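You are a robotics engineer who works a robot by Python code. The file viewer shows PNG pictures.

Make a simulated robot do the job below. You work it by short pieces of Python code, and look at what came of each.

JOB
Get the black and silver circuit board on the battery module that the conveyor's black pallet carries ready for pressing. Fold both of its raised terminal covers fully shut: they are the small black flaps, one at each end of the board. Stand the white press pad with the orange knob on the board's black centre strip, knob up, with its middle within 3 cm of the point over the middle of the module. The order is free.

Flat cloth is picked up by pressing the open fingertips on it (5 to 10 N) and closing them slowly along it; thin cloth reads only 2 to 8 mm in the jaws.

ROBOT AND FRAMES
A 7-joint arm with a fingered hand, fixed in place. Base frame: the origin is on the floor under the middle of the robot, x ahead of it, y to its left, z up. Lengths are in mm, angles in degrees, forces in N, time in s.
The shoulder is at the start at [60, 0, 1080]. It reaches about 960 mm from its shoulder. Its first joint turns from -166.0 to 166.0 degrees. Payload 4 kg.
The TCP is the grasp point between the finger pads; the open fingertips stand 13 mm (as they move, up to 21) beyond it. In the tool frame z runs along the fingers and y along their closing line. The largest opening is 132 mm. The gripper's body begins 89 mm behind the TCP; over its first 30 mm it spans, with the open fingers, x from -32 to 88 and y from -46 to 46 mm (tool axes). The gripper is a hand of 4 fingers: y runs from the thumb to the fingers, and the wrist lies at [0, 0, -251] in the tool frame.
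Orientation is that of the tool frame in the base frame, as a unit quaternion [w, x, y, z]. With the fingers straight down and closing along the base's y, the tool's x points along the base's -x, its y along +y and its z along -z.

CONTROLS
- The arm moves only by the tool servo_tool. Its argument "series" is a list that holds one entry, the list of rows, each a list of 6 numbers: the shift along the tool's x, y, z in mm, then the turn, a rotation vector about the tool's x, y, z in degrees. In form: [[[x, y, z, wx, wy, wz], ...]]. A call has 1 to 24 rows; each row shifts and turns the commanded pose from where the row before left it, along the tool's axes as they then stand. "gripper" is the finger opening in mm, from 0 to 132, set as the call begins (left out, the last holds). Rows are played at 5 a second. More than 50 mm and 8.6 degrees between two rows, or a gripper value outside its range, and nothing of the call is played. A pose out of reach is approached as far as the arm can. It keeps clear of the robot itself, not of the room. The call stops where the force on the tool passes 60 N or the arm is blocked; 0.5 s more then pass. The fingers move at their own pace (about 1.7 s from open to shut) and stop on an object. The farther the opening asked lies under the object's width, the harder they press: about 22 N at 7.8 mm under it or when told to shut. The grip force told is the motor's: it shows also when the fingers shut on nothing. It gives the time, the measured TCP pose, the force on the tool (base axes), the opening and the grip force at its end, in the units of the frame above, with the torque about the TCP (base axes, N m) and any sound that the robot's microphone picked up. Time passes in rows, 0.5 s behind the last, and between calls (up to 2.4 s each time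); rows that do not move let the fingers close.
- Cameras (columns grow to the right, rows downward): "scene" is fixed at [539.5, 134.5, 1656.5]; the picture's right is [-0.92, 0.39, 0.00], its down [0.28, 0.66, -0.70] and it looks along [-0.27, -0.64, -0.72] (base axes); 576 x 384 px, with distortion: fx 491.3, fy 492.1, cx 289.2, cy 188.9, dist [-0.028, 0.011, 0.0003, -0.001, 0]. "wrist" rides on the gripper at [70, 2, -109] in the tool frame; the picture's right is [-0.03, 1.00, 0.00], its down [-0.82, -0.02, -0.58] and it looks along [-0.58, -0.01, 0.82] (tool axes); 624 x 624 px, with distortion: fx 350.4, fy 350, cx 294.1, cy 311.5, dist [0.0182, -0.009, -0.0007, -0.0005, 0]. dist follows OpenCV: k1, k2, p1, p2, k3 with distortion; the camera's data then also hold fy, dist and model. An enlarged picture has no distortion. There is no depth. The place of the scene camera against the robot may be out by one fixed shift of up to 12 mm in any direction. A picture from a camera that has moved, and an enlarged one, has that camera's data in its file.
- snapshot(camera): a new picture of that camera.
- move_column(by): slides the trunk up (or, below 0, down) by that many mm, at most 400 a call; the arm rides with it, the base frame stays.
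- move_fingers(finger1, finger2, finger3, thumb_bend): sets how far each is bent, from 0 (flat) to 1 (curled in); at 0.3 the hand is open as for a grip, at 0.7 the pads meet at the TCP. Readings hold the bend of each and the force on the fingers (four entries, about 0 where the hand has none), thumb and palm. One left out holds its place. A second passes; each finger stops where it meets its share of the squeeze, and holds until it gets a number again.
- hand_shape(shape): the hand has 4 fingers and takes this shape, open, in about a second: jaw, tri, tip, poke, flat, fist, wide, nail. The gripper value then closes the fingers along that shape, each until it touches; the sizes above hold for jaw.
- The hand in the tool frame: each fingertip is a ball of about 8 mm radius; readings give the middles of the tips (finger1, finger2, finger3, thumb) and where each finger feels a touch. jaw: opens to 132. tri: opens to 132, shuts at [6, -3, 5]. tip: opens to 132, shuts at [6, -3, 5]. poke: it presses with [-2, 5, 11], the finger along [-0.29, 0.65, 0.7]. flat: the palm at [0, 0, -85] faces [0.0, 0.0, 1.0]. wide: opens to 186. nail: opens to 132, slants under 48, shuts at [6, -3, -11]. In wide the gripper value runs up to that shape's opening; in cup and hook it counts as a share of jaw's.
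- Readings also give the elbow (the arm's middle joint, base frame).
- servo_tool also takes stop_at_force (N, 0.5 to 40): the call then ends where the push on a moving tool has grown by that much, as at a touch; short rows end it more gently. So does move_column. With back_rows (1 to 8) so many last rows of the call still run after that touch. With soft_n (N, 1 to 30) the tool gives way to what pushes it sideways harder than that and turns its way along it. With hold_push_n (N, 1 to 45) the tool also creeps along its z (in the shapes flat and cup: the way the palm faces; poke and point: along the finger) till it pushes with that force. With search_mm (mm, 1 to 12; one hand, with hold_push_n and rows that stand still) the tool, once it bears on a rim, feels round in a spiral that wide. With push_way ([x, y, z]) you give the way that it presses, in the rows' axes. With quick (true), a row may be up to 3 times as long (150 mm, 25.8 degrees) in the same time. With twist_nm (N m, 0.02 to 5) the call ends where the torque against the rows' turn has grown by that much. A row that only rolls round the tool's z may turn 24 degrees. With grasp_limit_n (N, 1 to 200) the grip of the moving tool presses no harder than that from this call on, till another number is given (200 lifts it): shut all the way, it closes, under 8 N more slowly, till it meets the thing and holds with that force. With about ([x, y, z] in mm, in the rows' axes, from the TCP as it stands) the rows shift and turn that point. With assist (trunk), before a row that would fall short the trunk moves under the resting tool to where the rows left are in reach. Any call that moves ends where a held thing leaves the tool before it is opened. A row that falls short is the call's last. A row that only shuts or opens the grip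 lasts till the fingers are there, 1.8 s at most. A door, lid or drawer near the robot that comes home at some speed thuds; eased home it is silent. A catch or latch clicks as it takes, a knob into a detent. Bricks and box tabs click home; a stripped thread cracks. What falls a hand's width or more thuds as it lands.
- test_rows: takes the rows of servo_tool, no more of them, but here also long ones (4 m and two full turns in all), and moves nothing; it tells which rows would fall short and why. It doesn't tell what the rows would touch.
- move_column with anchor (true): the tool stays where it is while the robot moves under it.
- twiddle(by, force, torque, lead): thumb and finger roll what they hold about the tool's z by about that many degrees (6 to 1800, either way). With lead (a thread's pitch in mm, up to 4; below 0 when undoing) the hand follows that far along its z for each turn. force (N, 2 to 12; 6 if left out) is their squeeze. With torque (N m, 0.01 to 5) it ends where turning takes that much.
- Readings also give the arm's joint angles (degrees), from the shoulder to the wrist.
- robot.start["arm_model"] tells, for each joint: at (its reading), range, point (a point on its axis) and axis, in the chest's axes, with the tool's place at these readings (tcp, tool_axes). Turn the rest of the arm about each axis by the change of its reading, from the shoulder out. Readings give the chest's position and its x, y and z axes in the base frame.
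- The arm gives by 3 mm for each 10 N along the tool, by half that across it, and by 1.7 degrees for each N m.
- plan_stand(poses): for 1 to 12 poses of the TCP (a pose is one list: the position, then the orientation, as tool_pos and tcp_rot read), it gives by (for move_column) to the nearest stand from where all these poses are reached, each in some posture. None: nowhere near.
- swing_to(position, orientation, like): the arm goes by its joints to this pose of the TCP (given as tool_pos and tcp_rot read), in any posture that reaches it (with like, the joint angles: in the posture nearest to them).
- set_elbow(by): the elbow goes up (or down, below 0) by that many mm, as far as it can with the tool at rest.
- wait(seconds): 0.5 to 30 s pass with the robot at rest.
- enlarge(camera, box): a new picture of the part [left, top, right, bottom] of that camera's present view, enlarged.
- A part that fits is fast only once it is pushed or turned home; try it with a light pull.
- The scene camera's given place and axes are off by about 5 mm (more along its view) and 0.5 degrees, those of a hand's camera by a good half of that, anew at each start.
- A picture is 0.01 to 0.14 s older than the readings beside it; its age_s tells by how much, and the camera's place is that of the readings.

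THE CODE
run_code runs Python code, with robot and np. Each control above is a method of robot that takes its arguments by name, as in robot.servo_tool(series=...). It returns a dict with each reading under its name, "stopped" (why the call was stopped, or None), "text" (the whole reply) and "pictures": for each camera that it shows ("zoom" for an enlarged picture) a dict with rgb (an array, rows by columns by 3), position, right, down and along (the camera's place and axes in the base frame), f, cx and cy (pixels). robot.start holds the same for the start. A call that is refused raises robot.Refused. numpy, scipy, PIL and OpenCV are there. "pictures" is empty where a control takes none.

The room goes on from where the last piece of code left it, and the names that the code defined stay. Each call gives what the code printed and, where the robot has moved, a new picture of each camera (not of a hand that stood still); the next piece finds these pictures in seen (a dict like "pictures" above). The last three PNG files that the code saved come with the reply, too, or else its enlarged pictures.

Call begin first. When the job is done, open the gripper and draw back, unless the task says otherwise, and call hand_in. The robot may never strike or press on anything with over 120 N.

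Request:
begin()

```text
The code runs in /workdir/runs/start0.
time_s: 0.0
tool_pos: [99.3, -323.5, 1278.9]
tcp_rot: [-0.001, 0.0, 1.0, 0.0]
ft_force: [-0.5, 0.3, 0.3]
wrist_torque: [0.02, -0.02, 0.01]
finger_gap: 131.6
grasp_force: 0.0
shape: jaw
bend: [0.3, 0.3, 0.3, 0.3]
finger forces: [0.0, 0.0, 0.0, 0.0, 0.0, 0.1]
fingertips: [[17.9, 74.8, 5.1], [-18.1, 74.1, 5.4], [-17.4, -73.6, 4.6], [18.1, -74.3, 5.4]]
joint angles: [12.3, -12.2, -57.1, 88.4, -10.3, 98.2, -160.2]
elbow: [-7.7, -16.0, 1447.0]
trunk travel left (down, up): [-525.0, 65.0]
chest position: [0.1, -0.5, 1079.1]
chest axes: [[1.0, 0.0003, -0.0001], [-0.0003, 1.0, 0.0], [0.0001, 0.0, 1.0]]
at 0 s; pictures: scene, wrist
```

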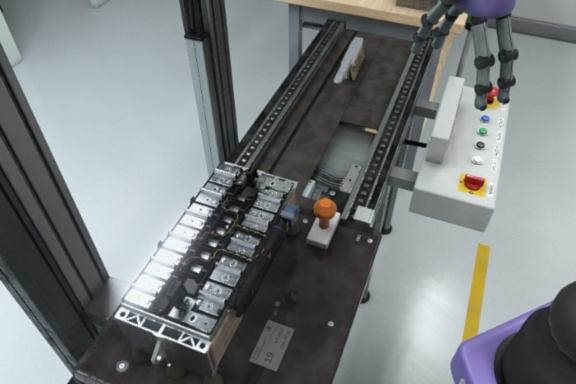

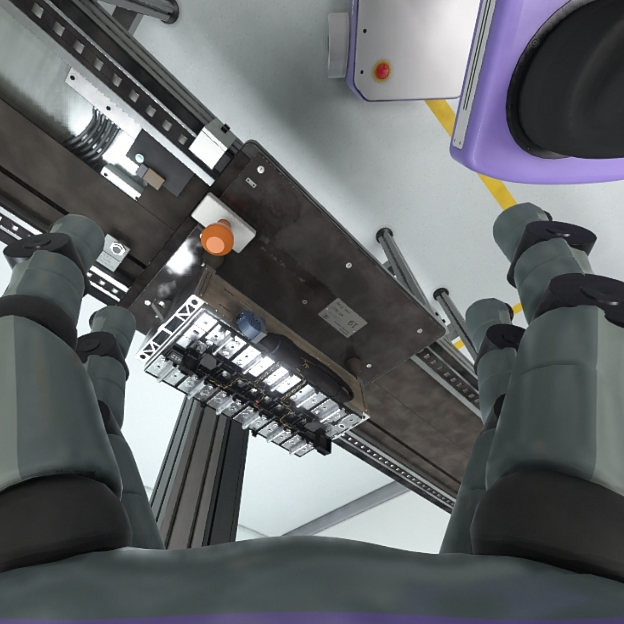

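```python
import json
print({k:(v if k not in('pictures','text') else None) for k,v in robot.start.items()})
for c,p in robot.start['pictures'].items():
    print(c,{k:(v if k!='rgb' else v.shape) for k,v in p.items()})
r1=robot.enlarge(camera='scene',box=[100,140,360,384])
r2=robot.enlarge(camera='wrist',box=[120,170,400,470])
print(r1['text'])
print({k:(v if k!='rgb' else v.shape) for k,v in r1['pictures']['zoom'].items()})
```

```text
{'stopped': None, 'text': None, 'time_s': 0.0, 'tool_pos': [99.3, -323.5, 1278.9], 'tcp_rot': [-0.001, 0.0, 1.0, 0.0], 'ft_force': [-0.5, 0.3, 0.3], 'wrist_torque': [0.02, -0.02, 0.01], 'finger_gap': 131.6, 'grasp_force': 0.0, 'shape': 'jaw', 'bend': [0.3, 0.3, 0.3, 0.3], 'finger forces': [0.0, 0.0, 0.0, 0.0, 0.0, 0.1], 'fingertips': [[17.9, 74.8, 5.1], [-18.1, 74.1, 5.4], [-17.4, -73.6, 4.6], [18.1, -74.3, 5.4]], 'joint angles': [12.3, -12.2, -57.1, 88.4, -10.3, 98.2, -160.2], 'elbow': [-7.7, -16.0, 1447.0], 'trunk travel left (down, up)': [-525.0, 65.0], 'chest position': [0.1, -0.5, 1079.1], 'chest axes': [[1.0, 0.0003, -0.0001], [-0.0003, 1.0, 0.0], [0.0001, 0.0, 1.0]], 'pictures': None, 'arm_model': {'at': [12.26, -12.22, -57.07, 88.36, -10.33, 98.25, -160.2], 'range': [[-164.0, 164.0], [-84.0, 118.0], [-147.0, 147.0], [2.0, 147.0], [-164.0, 164.0], [-115.0, 115.0], [-172.0, 172.0]], 'point': [[59.9, 0.0, -165.4], [59.9, 0.0, 0.2], [37.0, 5.0, 108.6], [-3.8, -18.4, 365.7], [23.5, -114.2, 417.4], [98.7, -323.4, 449.6], [98.7, -323.4, 379.6]], 'axis': [[0.0001, 0.0, -1.0], [0.2124, 0.9772, 0.0], [-0.207, 0.045, 0.9773], [0.917, 0.357, 0.1778], [0.3348, -0.9313, 0.1431], [0.941, 0.3384, 0.0003], [0.0002, 0.0005, -1.0]], 'slides': [False, False, False, False, False, False, False], 'tcp': [98.8, -323.3, 198.2], 'tool_axes': [[-1.0, 0.0004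, -0.0002], [0.0004, 1.0, 0.0005], [0.0002, 0.0005, -1.0]]}}
scene {'position': array([ 539.5,  134.5, 1656.5]), 'right': array([-0.9203,  0.3912,  0.    ]), 'down': array([ 0.2802,  0.659 , -0.698 ]), 'along': array([-0.2731, -0.6423, -0.7161]), 'f': 491.3, 'cx': 289.2, 'cy': 188.9, 'fy': 492.1, 'dist': array([-0.028 ,  0.011 ,  0.0003, -0.001 ,  0.    ]), 'model': 'radial', 'age_s': 0.13, 'rgb': (384, 576, 3)}
wrist {'position': array([  30.7, -322.1, 1387.6]), 'right': array([2.560e-02, 9.997e-01, 9.000e-04]), 'down': array([ 0.8164, -0.0213,  0.577 ]), 'along': array([ 0.5769, -0.014 , -0.8167]), 'f': 350.4, 'cx': 294.1, 'cy': 311.5, 'fy': 350.0, 'dist': array([ 0.0182, -0.009 , -0.0007, -0.0005,  0.    ]), 'model': 'radial', 'age_s': 0.121, 'rgb': (624, 624, 3)}
1.57 times; it has an f, cx and cy of its own
{'position': array([ 539.5,  134.5, 1656.5]), 'right': array([-0.9203,  0.3912,  0.    ]), 'down': array([ 0.2802,  0.659 , -0.698 ]), 'along': array([-0.2731, -0.6423, -0.7161]), 'f': 769.8, 'cx': 381.2, 'cy': 76.7, 'age_s': 0.13, 'rgb': (384, 576, 3)}
at 0 s; pictures: 002_zoom.png, 003_zoom.png
```

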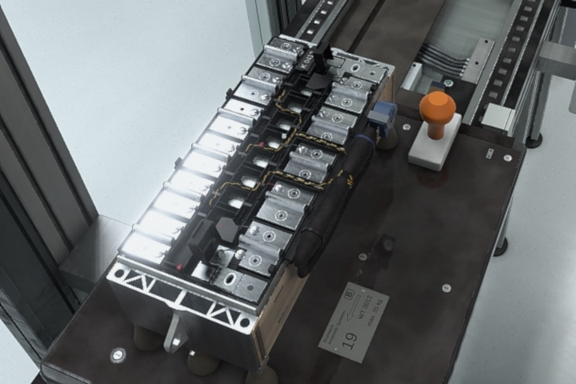

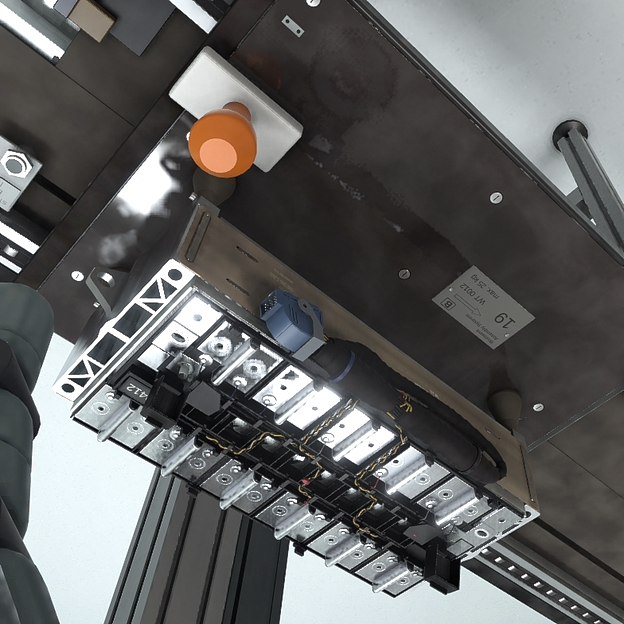

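```python
import cv2
from PIL import Image
from scipy.spatial.transform import Rotation as Rot
def ray(p,u,v):
    f=p['f']; fy=p.get('fy',f)
    if 'dist' in p and p['dist'] is not None:
        K=np.array([[f,0,p['cx']],[0,fy,p['cy']],[0,0,1.]])
        x,y=cv2.undistortPoints(np.array([[[u,v]]],float),K,np.array(p['dist'],float))[0,0]
    else:
        x=(u-p['cx'])/f; y=(v-p['cy'])/fy
    d=x*np.array(p['right'])+y*np.array(p['down'])+np.array(p['along'])
    return np.array(p['position'],float),d/np.linalg.norm(d)
def tri(*obs):
    A=np.zeros((3,3));b=np.zeros(3);R=[]
    for p,u,v in obs:
        o,d=ray(p,u,v);M=np.eye(3)-np.outer(d,d);A+=M;b+=M@o;R.append((o,M))
    X=np.linalg.solve(A,b)
    return X.round(1),[round(float(np.linalg.norm(M@(X-o))),1) for o,M in R]
def onz(p,u,v,z):
    o,d=ray(p,u,v);return (o+d*(z-o[2])/d[2]).round(1)
def proj(p,X):
    X=np.array(X,float)-p['position']
    c=np.array([X@p['right'],X@p['down'],X@p['along']])
    f=p['f'];fy=p.get('fy',f)
    K=np.array([[f,0,p['cx']],[0,fy,p['cy']],[0,0,1.]])
    d=np.array(p.get('dist',np.zeros(5)),float)
    return cv2.projectPoints(c[None],np.zeros(3),np.zeros(3),K,d)[0][0,0].round(1)
S0=r1['pictures']['zoom'];W0=r2['pictures']['zoom']
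print('knob top',tri((S0,437,101),(W0,218,157)))
print('corner A (hole near)',tri((S0,245,323),(W0,530,513)))
print('screw',tri((S0,446,288),(W0,496,198)))
print('screw',tri((S0,507,158),(W0,313,2)))
print('label',tri((S0,349,340),(W0,508,317)))
a=robot.enlarge(camera='scene',box=[210,150,306,214])
b=robot.enlarge(camera='scene',box=[145,262,241,326])
c=robot.enlarge(camera='wrist',box=[150,310,254,414])
```

```text
knob top (array([ 225.3, -430.8,  954.8]), [1.3, 1.3])
corner A (hole near) (array([ 525.1, -213.6, 1003. ]), [0.2, 0.2])
screw (array([ 303.6, -237.4,  871.3]), [1.5, 1.5])
screw (array([ 150.9, -369.9,  875.7]), [1.6, 1.6])
label (array([ 424.6, -221. ,  870.5]), [1.2, 1.2])
at 0 s; pictures: 004_zoom.png, 005_zoom.png, 006_zoom.png
```

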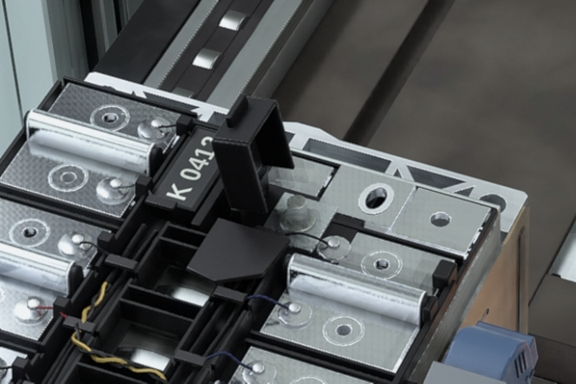

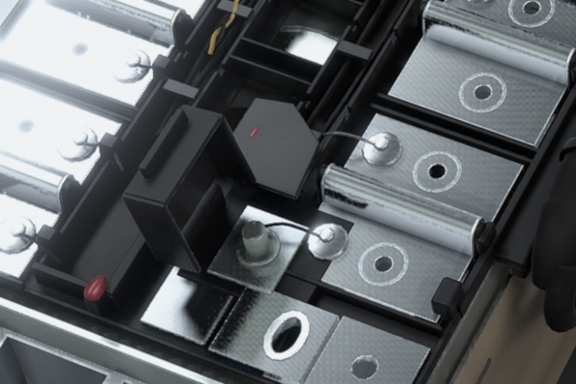

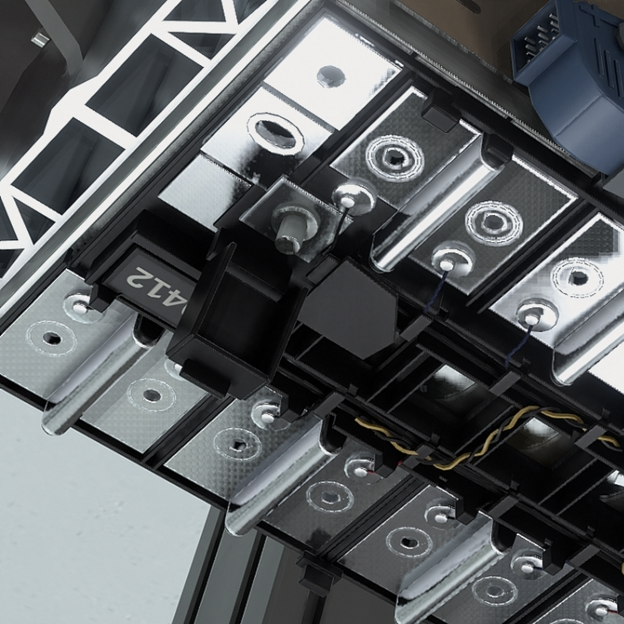

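```python
SA=a['pictures']['zoom'];SB=b['pictures']['zoom'];WA=c['pictures']['zoom']
print('studA',tri((SA,296,201),(WA,288,245)))
print('holeA',tri((SA,440,219),(WA,331,77)))
print('slotA',tri((SA,375,198),(WA,275,133)))
print('tabA',tri((SA,240,106),(WA,205,384)))
for n,(u,v) in dict(c1=(175,275),c2=(68,388),c3=(530,513)).items(): print(n,onz(W0,u,v,1003))
for n,(u,v) in dict(c1=(245,323),c2=(119,272),c3=(385,67),c4=(275,42)).items(): print(n,onz(S0,u,v,1003))
print('studB',onz(SB,254,228,1012))
W=robot.start['pictures']['wrist'];S=robot.start['pictures']['scene']
print('pad',[onz(W0,u,v,890) for u,v in [(207,45),(168,95),(265,172),(303,128)]])
print('column', onz(S,105,285,860), onz(W,200,400,860),onz(W,245,425,860))
d=robot.enlarge(camera='scene',box=[280,185,376,261])
e=robot.enlarge(camera='wrist',box=[170,175,274,279])
f=robot.enlarge(camera='wrist',box=[260,380,364,484])
```

```text
studA (array([ 344.9, -459.9, 1030.6]), [0.3, 0.3])
holeA (array([ 304.6, -444.9, 1021.2]), [0.0, 0.0])
slotA (array([ 319.6, -460.1, 1021.9]), [0.3, 0.3])
tabA (array([ 356.1, -472.8, 1062.6]), [0.3, 0.3])
c1 [ 284.1 -459.5 1003. ]
c2 [ 378.  -553.5 1003. ]
c3 [ 524.8 -213.5 1003. ]
c1 [ 525.2 -213.8 1003. ]
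c2 [ 621.  -310.6 1003. ]
c3 [ 279.7 -464.8 1003. ]
c4 [ 388.  -558.5 1003. ]
studB [ 525.9 -289.  1012. ]
pad [array([ 174.2, -443.2,  890. ]), array([ 207.8, -476.1,  890. ]), array([ 268.4, -415.3,  890. ]), array([ 234.6, -383.9,  890. ])]
column [ 659.  -482.2  860. ] [ 640.7 -547.8  860. ] [ 732.2 -456.7  860. ]
at 0 s; pictures: 007_zoom.png, 008_zoom.png, 009_zoom.png
```

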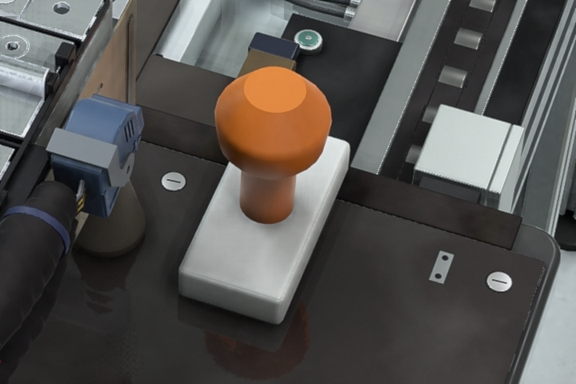

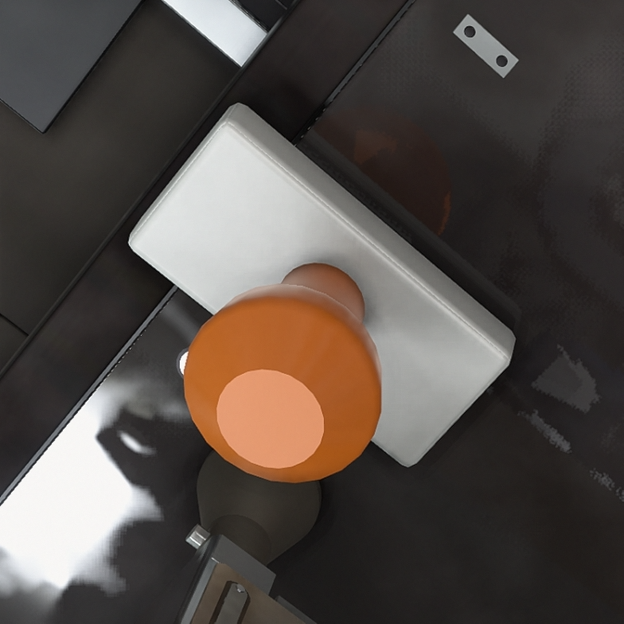

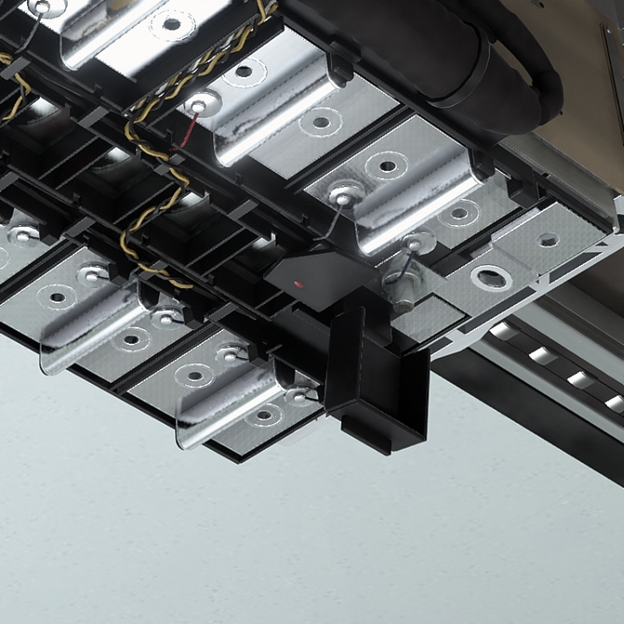

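```python
st={'last':robot.start}
def q2R(q): return Rot.from_quat([q[1],q[2],q[3],q[0]])
def R2q(R):
    q=R.as_quat();return [float(q[3]),float(q[0]),float(q[1]),float(q[2])]
def pose():
    r=st['last'];return np.array(r['tool_pos'],float),q2R(r['tcp_rot'])
def show(r):
    st['last']=r
    print('t',r['time_s'],'pos',r['tool_pos'],'rot',r['tcp_rot'],'F',r['ft_force'],'T',r['wrist_torque'],'gap',r['finger_gap'],'grip',r['grasp_force'],'stop',r['stopped'])
    print('   ff',r['finger forces'],'J',r['joint angles'],'elbow',r['elbow'], {k:r[k] for k in r if k not in robot.start})
    return r
def mkrows(targets,step=40,astep=7,start=None):
    p,R=start if start is not None else pose()
    rows=[]
    for P,Rt in targets:
        P=np.array(P,float);Rt=R if Rt is None else Rt
        rv=(R.inv()*Rt).as_rotvec()
        n=max(1,int(np.ceil(max(np.linalg.norm(P-p)/step,np.degrees(np.linalg.norm(rv))/astep))))
        dp=(P-p)/n
        for i in range(n):
            rows.append([float(x) for x in list(R.inv().apply(dp))+list(np.degrees(rv/n))])
            R=R*Rot.from_rotvec(rv/n)
        p=P
    return rows
def go(P,R=None,step=35,astep=6,**kw):
    rows=mkrows([(P,R)],step,astep)
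    for i in range(0,len(rows),24):
        r=show(robot.servo_tool(series=[rows[i:i+24]],**kw))
        if r['stopped']:break
    return r
ang=np.radians(45.6)
U=np.array([np.cos(ang),np.sin(ang),0]);V=np.array([np.sin(ang),-np.cos(ang),0]);Z=np.array([0,0,1.])
C=np.array([452.,-385.,0])
def M(u,v,z): return C+u*U+v*V+z*Z
def toM(X):
    X=np.array(X,float)-C;return np.array([X@U,X@V,X[2]]).round(1)
R0=Rot.from_matrix(np.column_stack([-V,U,-Z]))
print(toM([344.9,-459.9,1030]),toM([356.1,-472.8,1062]),toM([225.3,-430.8,954.8]),toM([659,-482,860]),toM([640,-548,860]),toM([732,-457,860]))
T=M(0,-70,1220)
print(T)
rows=mkrows([(T,R0)])
print(robot.test_rows(series=[rows])['text'])
```

```text
[-128.4  -24.1 1030. ] [-129.8   -7.1 1062. ] [-191.3 -129.9  954.8] [ 75.5 215.8 860. ] [ 15.1 248.4 860. ] [144.5 250.4 860. ]
[ 401.98691243 -336.02356616 1220.        ]
every row is in reach
fingertips at the last pose, as now bent (base frame): [[440.0, -271.0, 1215.0], [466.0, -296.0, 1215.0], [363.0, -401.0, 1215.0], [337.0, -376.0, 1215.0]]
at 0 s; pictures: scene, wrist
```

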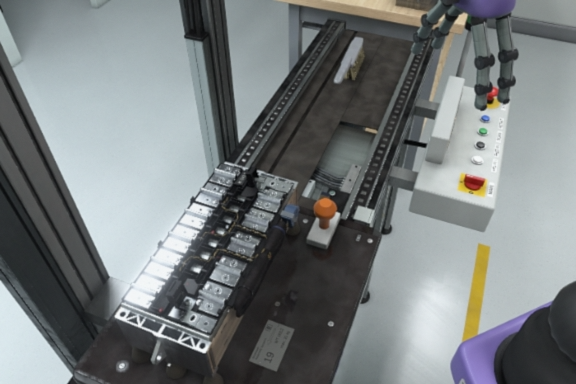

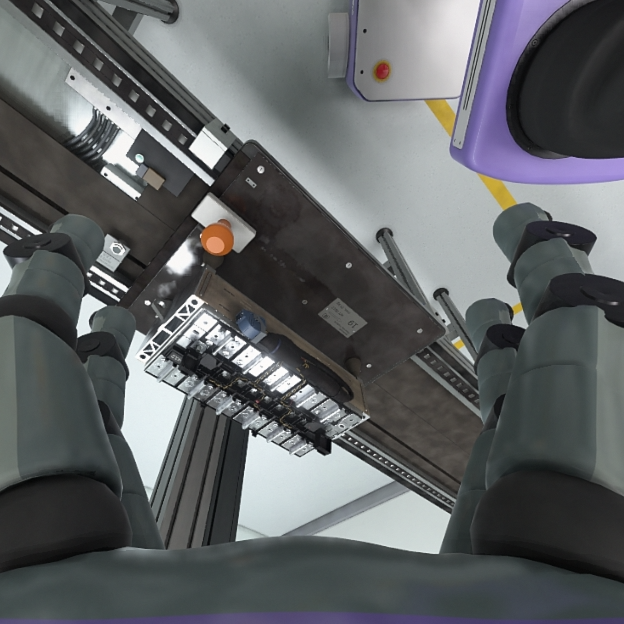

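```python
r=go(T,R0)
```

```text
t 2.3 pos [402.6, -336.6, 1223.5] rot [0.001, 0.379, 0.925, -0.002] F [0.5, -0.2, -0.5] T [-0.01, -0.03, 0.03] gap 131.6 grip 0.0 stop None
   ff [0.1, 0.0, 0.0, 0.0, 0.1, 0.1] J [11.5, 24.2, -51.9, 68.6, 18.8, 95.3, -104.4] elbow [221.0, -62.5, 1407.1] {"joints allow a turn about the tool's z of": [300.0, -70.0]}
at 2 s; pictures: scene, wrist
```

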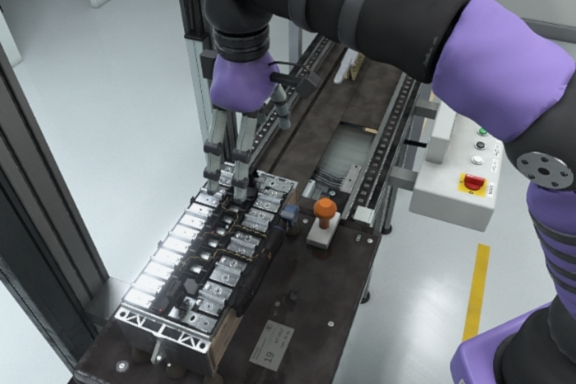

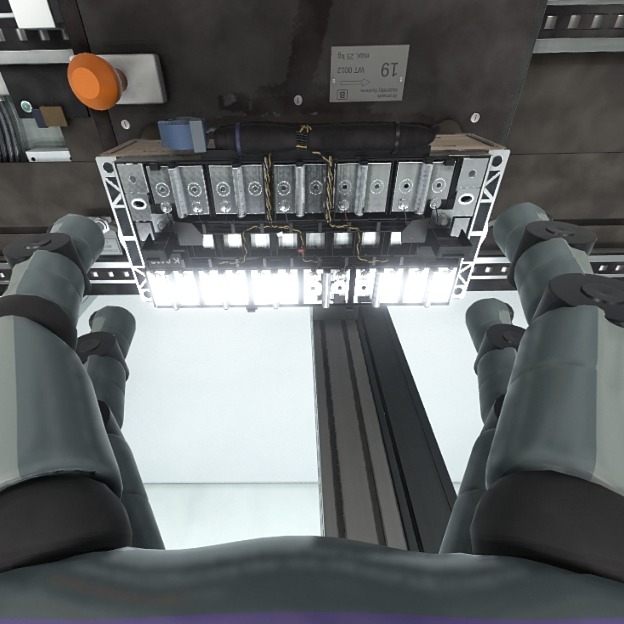

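```python
W1=seen['wrist']
W1A=robot.enlarge(camera='wrist',box=[85,145,255,315])['pictures']['zoom']
W1B=robot.enlarge(camera='wrist',box=[355,140,525,310])['pictures']['zoom']
W1C=robot.enlarge(camera='wrist',box=[220,140,390,310])['pictures']['zoom']
```

```text
at 2 s; pictures: 014_zoom.png, 015_zoom.png, 016_zoom.png
```

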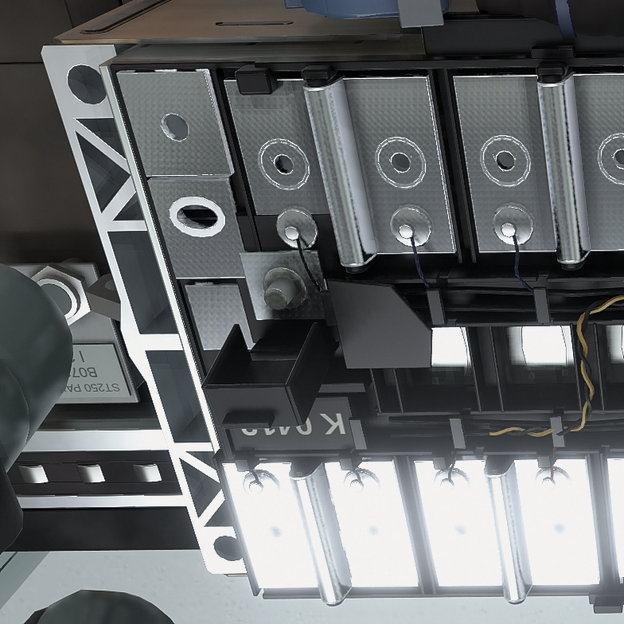

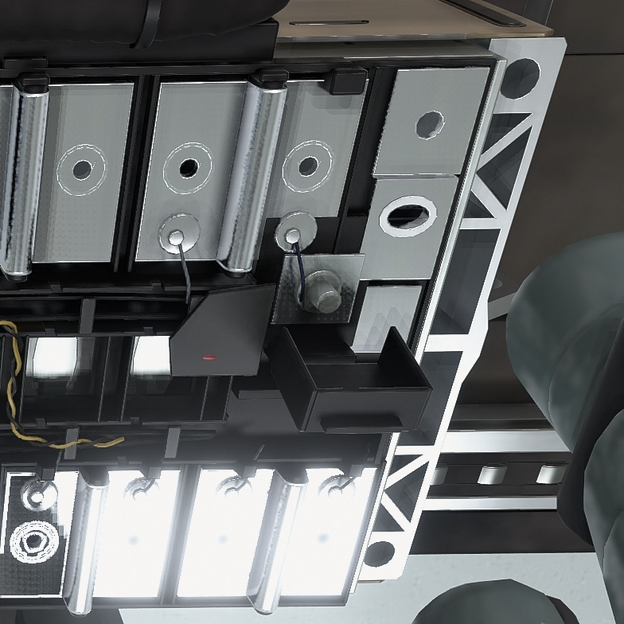

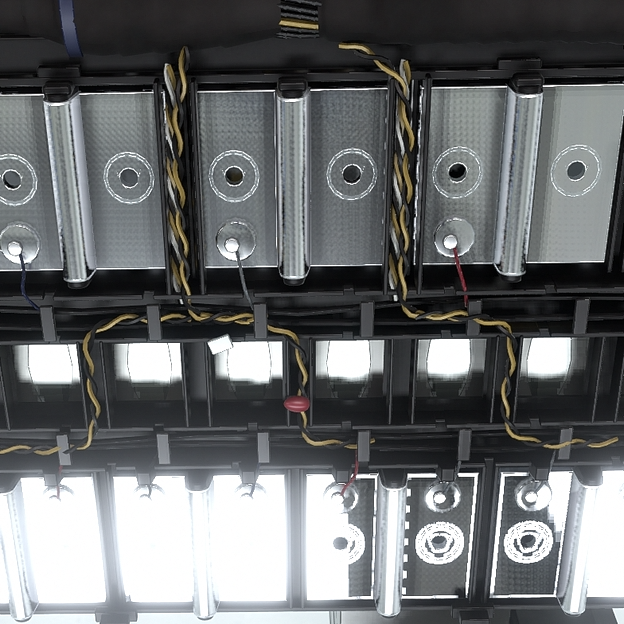

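```python
WB=f['pictures']['zoom']
def tm(*o):
    X,e=tri(*o);return toM(X),e
print('holeA',tm((W1A,175,127),(WA,331,77)),tm((W1A,175,127),(SA,440,219)))
print('studA',tm((W1A,279,297),(WA,288,245)),tm((W1A,279,297),(SA,296,201)))
print('holeB',tm((W1B,430,124),(WB,547,240)),tm((W1B,430,124),(SB,365,366)))
print('studB',tm((W1B,328,300),(SB,254,228)))
print('endhole A near',tm((W1A,88,84),(W0,175,275)))
print('endhole A far',tm((W1A,228,548),(W0,68,388)))
print('endhole B near',tm((W1B,520,78),(S0,245,323)))
print('endhole B far',tm((W1B,379,555),(S0,119,272)))
r=go(M(0,20,1190),R0)
W2=robot.snapshot(camera='wrist')['pictures']['wrist']
print(proj(W2,M(-130,-10,1040)),proj(W2,M(130,-10,1040)))
```

```text
holeA (array([-143.6,  -56.9, 1012.8]), [0.1, 0.1]) (array([-134.9,  -64.8, 1032.9]), [2.9, 2.9])
studA (array([-125.5,  -17.2, 1022.2]), [0.3, 0.3]) (array([-115.6,  -28.6, 1045.6]), [1.8, 1.8])
holeB (array([ 151.7,  -54.3, 1013.7]), [0.3, 0.3]) (array([ 147.9,  -59.1, 1020.6]), [2.6, 2.6])
studB (array([ 129.4,  -20.9, 1031.4]), [1.9, 1.9])
endhole A near (array([-169.3,  -63.4,  996.8]), [0.1, 0.1])
endhole A far (array([-171. ,   72.2,  996.8]), [0.4, 0.4])
endhole B near (array([ 174. ,  -65. , 1004.3]), [2.8, 2.8])
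endhole B far (array([ 172.5,   68.4, 1006.9]), [1.6, 1.6])
t 3.4 pos [466.1, -397.8, 1184.7] rot [-0.002, 0.378, 0.926, 0.003] F [-0.6, 0.8, 0.2] T [-0.01, -0.03, -0.01] gap 131.6 grip 0.0 stop None
   ff [0.1, 0.0, 0.0, 0.0, 0.0, 0.0] J [26.2, 40.9, -45.7, 46.4, 28.6, 101.3, -103.7] elbow [285.9, -139.0, 1340.3] {"joints allow a turn about the tool's z of": [290.0, -70.0]}
[ 94.8 145.1] [492.1 134.7]
at 3 s; pictures: scene, wrist
```

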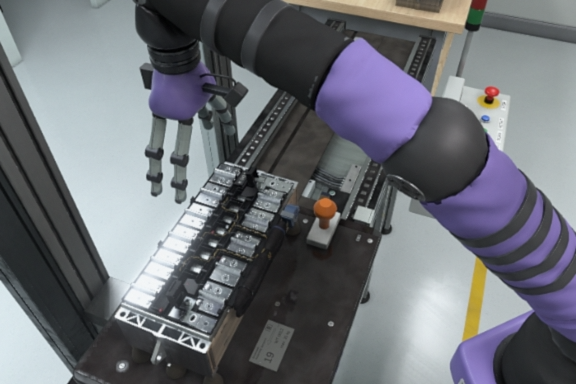

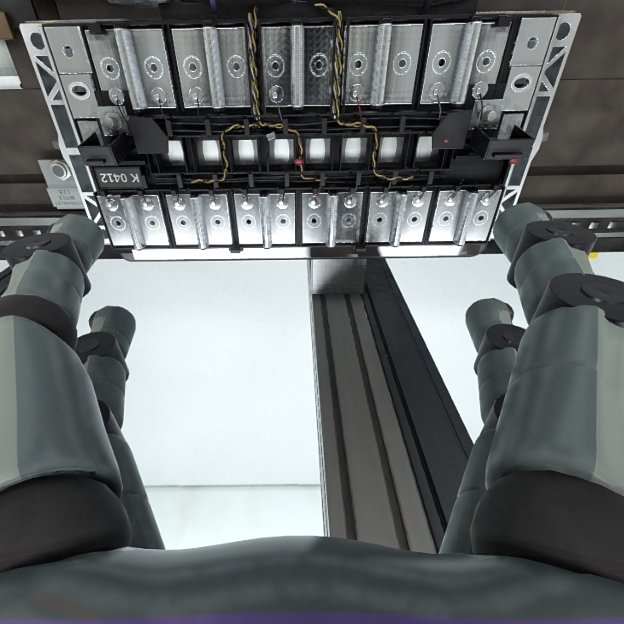

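```python
W2A=robot.enlarge(camera='wrist',box=[55,85,175,205])['pictures']['zoom']
W2B=robot.enlarge(camera='wrist',box=[430,75,550,195])['pictures']['zoom']
W2C=robot.enlarge(camera='wrist',box=[200,60,400,260])['pictures']['zoom']
```

```text
at 3 s; pictures: 020_zoom.png, 021_zoom.png, 022_zoom.png
```

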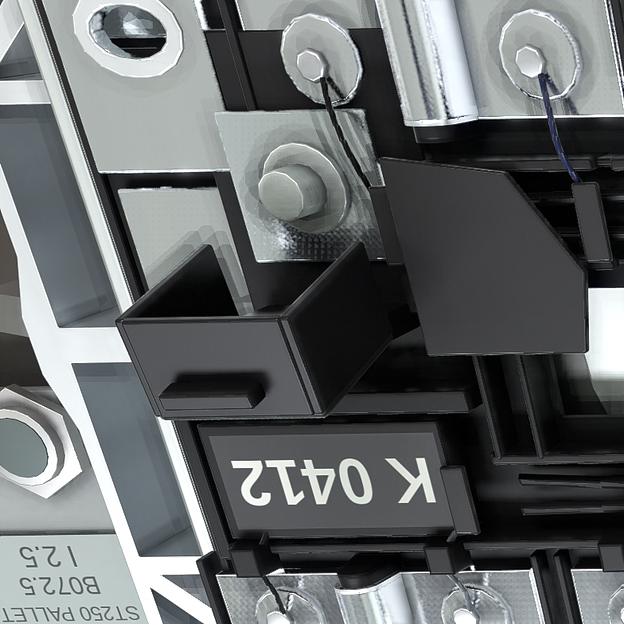

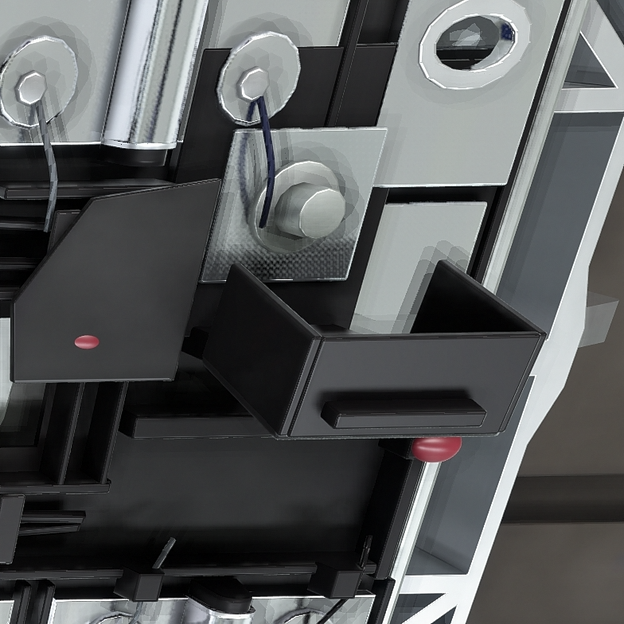

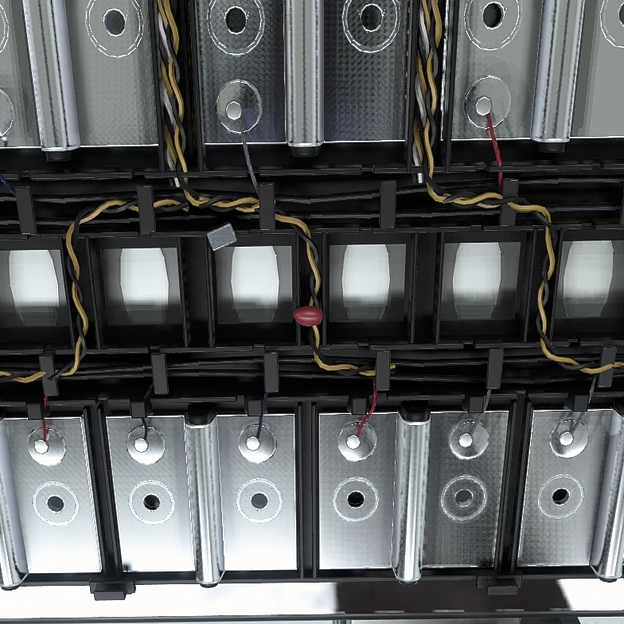

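```python
print('studA',tm((W1A,279,297),(WA,288,245),(W2A,281,195)))
print('A top outer front',tm((W1A,203,386),(W2A,118,321)), tm((W1A,203,386),(W2A,118,321),(WA,166,352)))
print('A top inner front',tm((W1A,288,385),(W2A,284,319)))
print('A top inner back',tm((W1A,298,425),(W2A,322,417)))
print('A top outer back',tm((W1A,218,425),(W2A,158,416)))
print('A low outer front',tm((W1A,237,324),(W2A,208,244)))
print('A low inner front',tm((W1A,316,321),(W2A,360,241)))
print('A plate',tm((W1A,327,281),(W2A,380,157)),tm((W1A,346,367),(W2A,427,354)),tm((W1A,431,368),(W2A,588,352)))
print('studB',tm((W1B,328,300),(W2B,322,213)))
print('B top inner front',tm((W1B,315,389),(W2B,319,336)))
print('B top outer front',tm((W1B,432,388),(W2B,545,333)))
print('B top inner back',tm((W1B,304,431),(W2B,281,437)))
print('B top outer back',tm((W1B,419,431),(W2B,502,433)))
print('B low inner front',tm((W1B,283,327),(W2B,236,263)))
print('B low outer front',tm((W1B,393,326),(W2B,441,260)))
print('B plate',tm((W1B,276,285),(W2B,220,180)),tm((W1B,208,357),(W2B,87,342)))
print('red',tm((W1C,296,404),(W2C,308,315)))
print('grey chip',tm((W1C,220,345),(W2C,221,237)))
print('clip',tm((W1C,262,320),(W2C,267,205)),tm((W1C,367,318),(W2C,388,205)),tm((W1C,263,447),(W2C,271,372)),tm((W1C,363,446),(W2C,383,370)))
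print('weld',tm((W1C,234,176),(W2C,237,18)),tm((W1C,341,542),(W2C,356,499)))
print('endholes',tm((W1A,88,84),(W2,37,41)),tm((W1B,520,78),(W2,563,30)))
```

```text
studA (array([-125. ,  -19.2, 1023.6]), [1.1, 1.4, 2.0])
A top outer front (array([-130.9,  -12.5, 1061.1]), [1.0, 1.0]) (array([-136.3,   -8.4, 1055.3]), [1.4, 4.2, 5.4])
A top inner front (array([-111.2,  -12.3, 1061.4]), [1.0, 1.0])
A top inner back (array([-1.1230e+02, -6.0000e-01,  1.0582e+03]), [1.4, 1.4])
A top outer back (array([-131.1,   -1.5, 1059.2]), [1.0, 1.0])
A low outer front (array([-130.1,  -17.1, 1036.7]), [1.1, 1.1])
A low inner front (array([-111.2,  -16.8, 1035.6]), [1.0, 1.0])
A plate (array([-107.1,  -25.8, 1033. ]), [1.1, 1.1]) (array([-108.2,   -2.7, 1031.3]), [1.0, 1.0]) (array([ -86.1,   -2.7, 1033.4]), [1.0, 1.0])
studB (array([ 128.5,  -20.3, 1035.5]), [0.4, 0.4])
B top inner front (array([ 117.5,  -11.4, 1064.9]), [0.3, 0.3])
B top outer front (array([ 143.3,  -11. , 1064.8]), [0.1, 0.1])
B top inner back (array([ 117.7,   -0. , 1062.8]), [0.1, 0.1])
B top outer back (array([ 143.3,    0. , 1063.7]), [0.3, 0.3])
B low inner front (array([ 117.5,  -15.5, 1039.7]), [0.4, 0.4])
B low outer front (array([ 143.3,  -15.2, 1039.4]), [0.0, 0.0])
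B plate (array([ 115.6,  -24. , 1034.6]), [0.2, 0.2]) (array([ 102.6,   -6.3, 1035.2]), [0.5, 0.5])
red (array([   3.3,    4.2, 1034.2]), [0.8, 0.8])
grey chip (array([ -15.1,  -11.9, 1033.6]), [0.8, 0.8])
clip (array([  -4.8,  -17.7, 1032.7]), [0.6, 0.6]) (array([  20.9,  -17. , 1031.3]), [0.7, 0.7]) (array([  -5.4,   16.5, 1033.3]), [0.8, 0.8]) (array([  20.3,   16.3, 1034.4]), [0.7, 0.7])
weld (array([ -10. ,  -50.4, 1026.4]), [0.9, 0.9]) (array([  14.9,   49.2, 1027.8]), [0.6, 0.6])
endholes (array([-163. ,  -66.1, 1007.7]), [0.7, 0.7]) (array([ 170.9,  -63.9, 1011.9]), [0.0, 0.0])
at 3 s; pictures: none, as the robot has not moved
```

```python
views={}
def snap(name):
    show(robot.wait(seconds=0.5))
    r=robot.snapshot(camera='wrist');views[name]=(r['pictures']['wrist'],pose())
    return r['pictures']['wrist']
w=snap('2b')
print(W2['position'],w['position'],W2['along'],w['along'])
r=go(M(-150,-90,1170),R0)
w=snap('3')
```

```text
t 3.9 pos [466.0, -398.6, 1185.9] rot [0.0, 0.378, 0.926, 0.002] F [0.3, -0.1, 0.2] T [-0.01, 0.02, 0.03] gap 131.6 grip 0.0 stop None
   ff [0.0, 0.0, 0.1, 0.0, 0.1, 0.1] J [26.0, 40.7, -45.8, 46.8, 28.6, 100.9, -103.8] elbow [281.8, -137.8, 1340.7] {'mean force': [0.15, 0.2, -0.35]}
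[ 416.9 -348.5 1293.7] [ 418.1 -350.3 1294.1] [ 0.4018 -0.4098 -0.8189] [ 0.4042 -0.4097 -0.8177]
t 5.5 pos [284.1, -429.4, 1170.3] rot [0.0, 0.378, 0.926, 0.002] F [-0.3, 0.1, 0.2] T [0.01, -0.03, 0.01] gap 131.6 grip 0.1 stop None
   ff [0.0, 0.0, 0.0, 0.1, 0.1, 0.0] J [27.6, 25.0, -52.3, 77.7, 19.8, 86.8, -124.0] elbow [203.8, -108.6, 1406.8] {"joints allow a turn about the tool's z of": [320.0, -50.0]}
t 6.0 pos [284.3, -429.4, 1170.3] rot [0.0, 0.378, 0.926, 0.002] F [-0.4, 1.1, -0.2] T [0.0, 0.0, -0.04] gap 131.6 grip 0.2 stop None
   ff [0.0, 0.0, 0.0, 0.0, 0.1, 0.1] J [27.5, 25.1, -52.3, 77.6, 19.7, 86.9, -123.9] elbow [201.5, -109.3, 1403.0] {'mean force': [-0.1, -0.26, 0.09]}
at 6 s; pictures: scene, wrist
```

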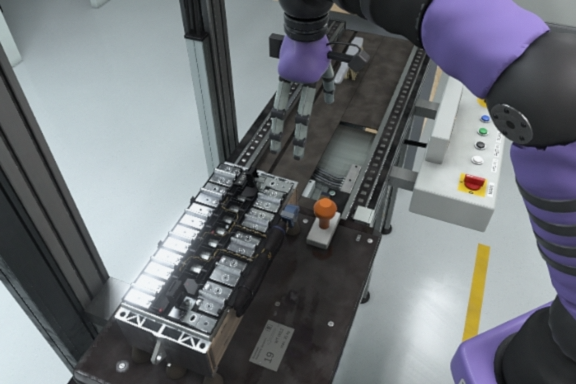

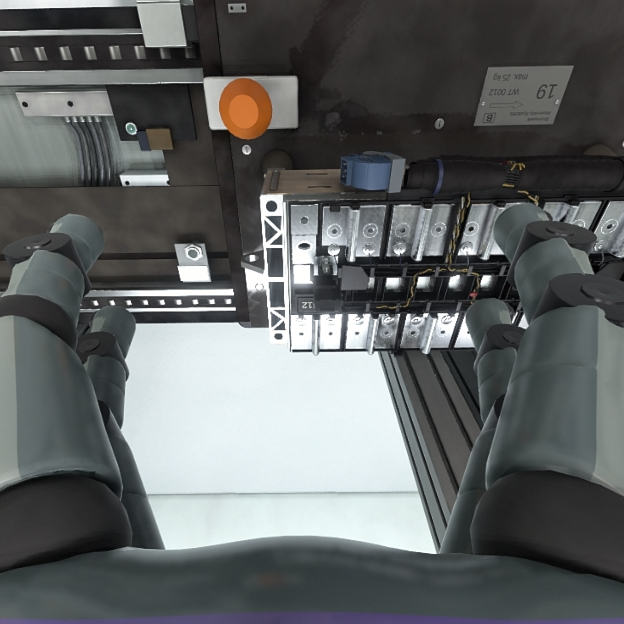

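```python
W3=views['3'][0]
W3P=robot.enlarge(camera='wrist',box=[190,50,310,170])['pictures']['zoom']
W3A=robot.enlarge(camera='wrist',box=[245,190,405,350])['pictures']['zoom']
for n,p in dict(W1=W1,W1A=W1A,W2=W2,W2A=W2A,W3=W3,W3A=W3A).items():print(n,p['position'],p['along'],p['right'],p['age_s'])
```

```text
W1 [ 353.9 -287.2 1330.9] [ 0.4027 -0.4196 -0.8135] [ 0.718   0.696  -0.0036] 0.118
W1A [ 353.9 -287.2 1330.9] [ 0.4027 -0.4196 -0.8135] [ 0.718   0.696  -0.0036] 0.118
W2 [ 416.9 -348.5 1293.7] [ 0.4018 -0.4098 -0.8189] [0.7165 0.6976 0.0025] 0.11
W2A [ 416.9 -348.5 1293.7] [ 0.4018 -0.4098 -0.8189] [0.7165 0.6976 0.0025] 0.11
W3 [ 234.5 -379.9 1278.3] [ 0.4031 -0.4117 -0.8173] [0.7175 0.6965 0.003 ] 0.117
W3A [ 234.5 -379.9 1278.3] [ 0.4031 -0.4117 -0.8173] [0.7175 0.6965 0.003 ] 0.117
at 6 s; pictures: 029_zoom.png, 030_zoom.png
```

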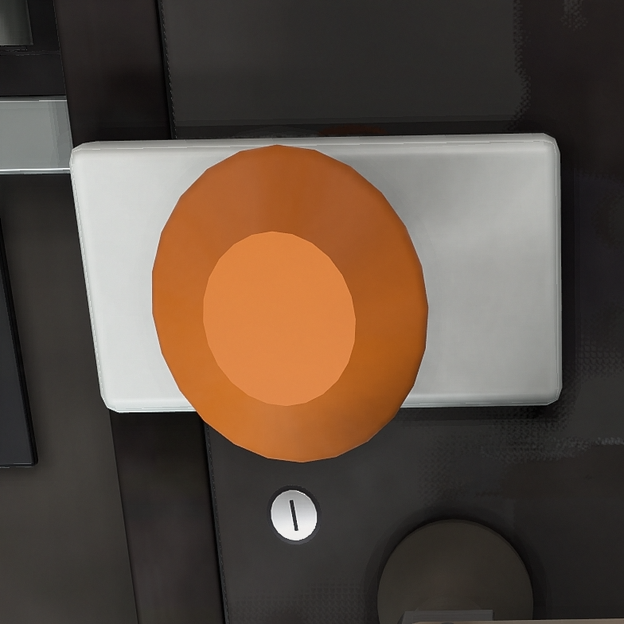

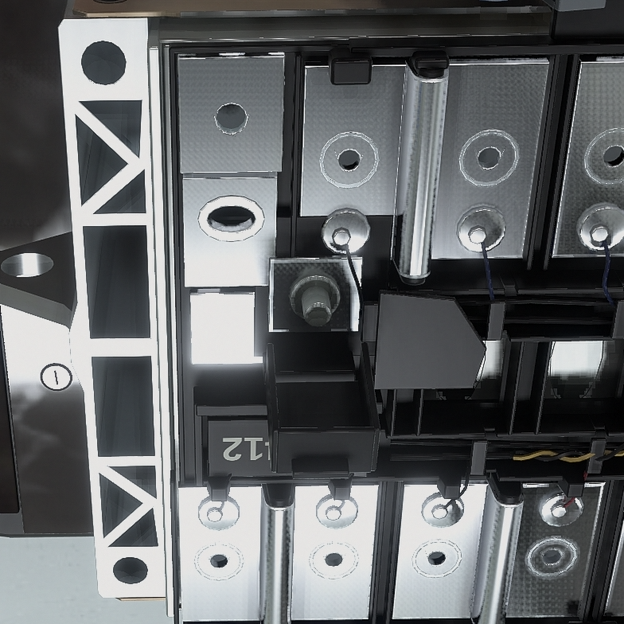

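```python
PW=e['pictures']['zoom'];PS=d['pictures']['zoom']
print('knob top',tm((W3P,279,318),(PW,270,418)),tm((W3P,279,318),(PS,275,89)))
print('pad corners',tm((W3P,77,150),(PW,233,109)),tm((W3P,555,143),(PW,508,358)),tm((W3P,557,400),(PW,408,463)),tm((W3P,108,405),(PW,131,242)))
print('screw',tm((W3P,294,515),(PS,173,181)),tm((W3,439,123),(W0,404,274)))
print('holeA',tm((W3A,231,118),(WA,331,77)))
print('studA',tm((W3A,318,314),(WA,288,245)))
print('endhole',tm((W3A,103,62),(W0,175,275)),tm((W3A,130,570),(W0,68,388)))
print('A top',tm((W3A,273,431),(WA,166,352)),tm((W3A,378,429),(WA,268,382)))
r=go(M(90,0,1160),R0)
W4=snap('4')
pb=proj(W4,M(130,-10,1040));print(pb)
W4B=robot.enlarge(camera='wrist',box=[int(pb[0]-90),int(pb[1]-110),int(pb[0]+110),int(pb[1]+90)])['pictures']['zoom']
```

```text
knob top (array([-190.5, -127.1,  948.6]), [1.2, 1.2]) (array([-188.1, -131.1,  962.8]), [2.0, 2.0])
pad corners (array([-234.5, -148.1,  870.3]), [0.7, 0.7]) (array([-146.1, -147.1,  878.1]), [1.2, 1.2]) (array([-146.3, -104.8,  875.3]), [1.0, 1.0]) (array([-234.3, -106.5,  876.9]), [0.8, 0.8])
screw (array([-199.1,  -88.4,  879.3]), [1.7, 1.7]) (array([   1.3, -104. ,  866.4]), [0.6, 0.6])
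holeA (array([-143.2,  -58.8, 1014.3]), [1.0, 1.0])
studA (array([-125.5,  -19.2, 1023.9]), [1.0, 1.0])
endhole (array([-169.1,  -65.6,  998.9]), [1.0, 1.0]) (array([-170.3,   72.2,  995.4]), [0.7, 0.7])
A top (array([-138.8,  -13.4, 1062.7]), [3.7, 3.7]) (array([-115.9,   -9.6, 1054.1]), [1.2, 1.2])
t 8.0 pos [511.9, -320.2, 1159.8] rot [-0.001, 0.377, 0.926, -0.004] F [-0.3, -0.1, -0.3] T [0.01, 0.01, -0.03] gap 131.6 grip 0.1 stop None
   ff [0.0, 0.2, 0.0, 0.1, 0.0, 0.1] J [12.2, 36.7, -45.5, 59.2, 24.8, 92.9, -95.8] elbow [290.3, -77.3, 1359.5] {"joints allow a turn about the tool's z of": [280.0, -80.0]}
t 8.5 pos [513.7, -321.4, 1159.5] rot [-0.001, 0.376, 0.926, -0.004] F [0.9, 0.2, -1.0] T [0.01, -0.02, 0.01] gap 131.6 grip 0.1 stop None
   ff [0.1, 0.0, 0.0, 0.0, 0.1, 0.1] J [12.3, 36.7, -45.4, 59.2, 24.9, 92.8, -95.8] elbow [288.4, -77.6, 1360.9] {'mean force': [-0.15, -0.28, 0.28]}
[359.8 180.3]
at 8 s; pictures: scene, wrist, 034_zoom.png
```

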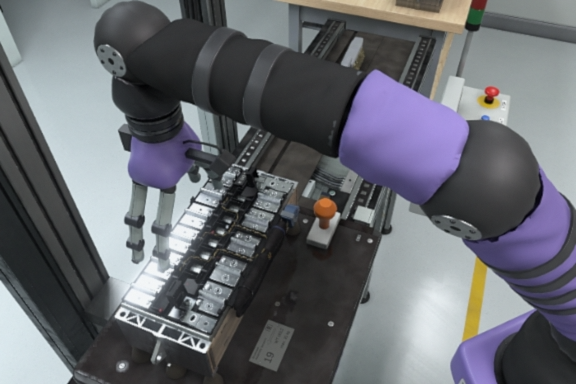

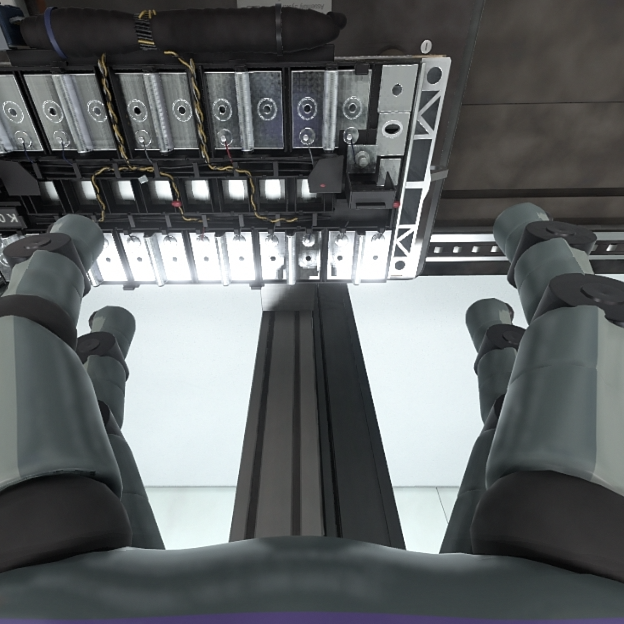

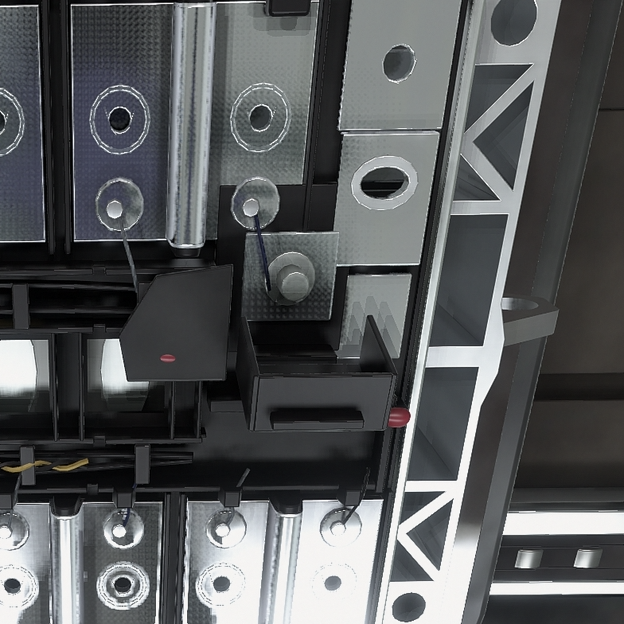

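```python
R1=Rot.from_matrix(np.column_stack([U,V,-Z]))
rows=mkrows([(M(120,-30,1170),R1)],35,6)
print(robot.test_rows(series=[rows])['text'])
r=go(M(120,-30,1170),R1)
W5=snap('5')
pb=proj(W5,M(130,-10,1040));pa=proj(W5,M(-122,-10,1040));print(pb,pa)
W5B=robot.enlarge(camera='wrist',box=[int(pb[0]-100),int(pb[1]-100),int(pb[0]+100),int(pb[1]+100)])['pictures']['zoom']
W5A=robot.enlarge(camera='wrist',box=[int(pa[0]-52),int(pa[1]-52),int(pa[0]+52),int(pa[1]+52)])['pictures']['zoom']
```

```text
every row is in reach
fingertips at the last pose, as now bent (base frame): [[579.0, -316.0, 1165.0], [554.0, -341.0, 1165.0], [448.0, -238.0, 1165.0], [474.0, -212.0, 1165.0]]
t 12.0 pos [513.6, -276.0, 1168.9] rot [-0.002, 0.923, 0.386, 0.002] F [-0.1, 0.2, 0.1] T [0.03, 0.0, 0.02] gap 131.6 grip 0.1 stop None
   ff [0.1, 0.0, 0.0, 0.0, 0.0, 0.0] J [-2.2, 39.1, -66.5, 65.1, 35.9, 95.9, -9.8] elbow [304.8, -26.8, 1357.1] {"joints allow a turn about the tool's z of": [190.0, -180.0]}
t 12.5 pos [513.6, -276.1, 1168.9] rot [-0.003, 0.923, 0.385, 0.003] F [-0.1, -0.2, -0.5] T [0.01, 0.02, 0.0] gap 131.6 grip 0.0 stop None
   ff [0.0, 0.0, 0.1, 0.1, 0.0, 0.0] J [-2.2, 39.1, -66.5, 65.0, 35.9, 95.9, -9.9] elbow [304.8, -26.8, 1357.1] {'mean force': [-0.21, 0.1, 0.07]}
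[329.  175.4] [322.1 422.5]
at 13 s; pictures: scene, wrist, 040_zoom.png, 041_zoom.png
```

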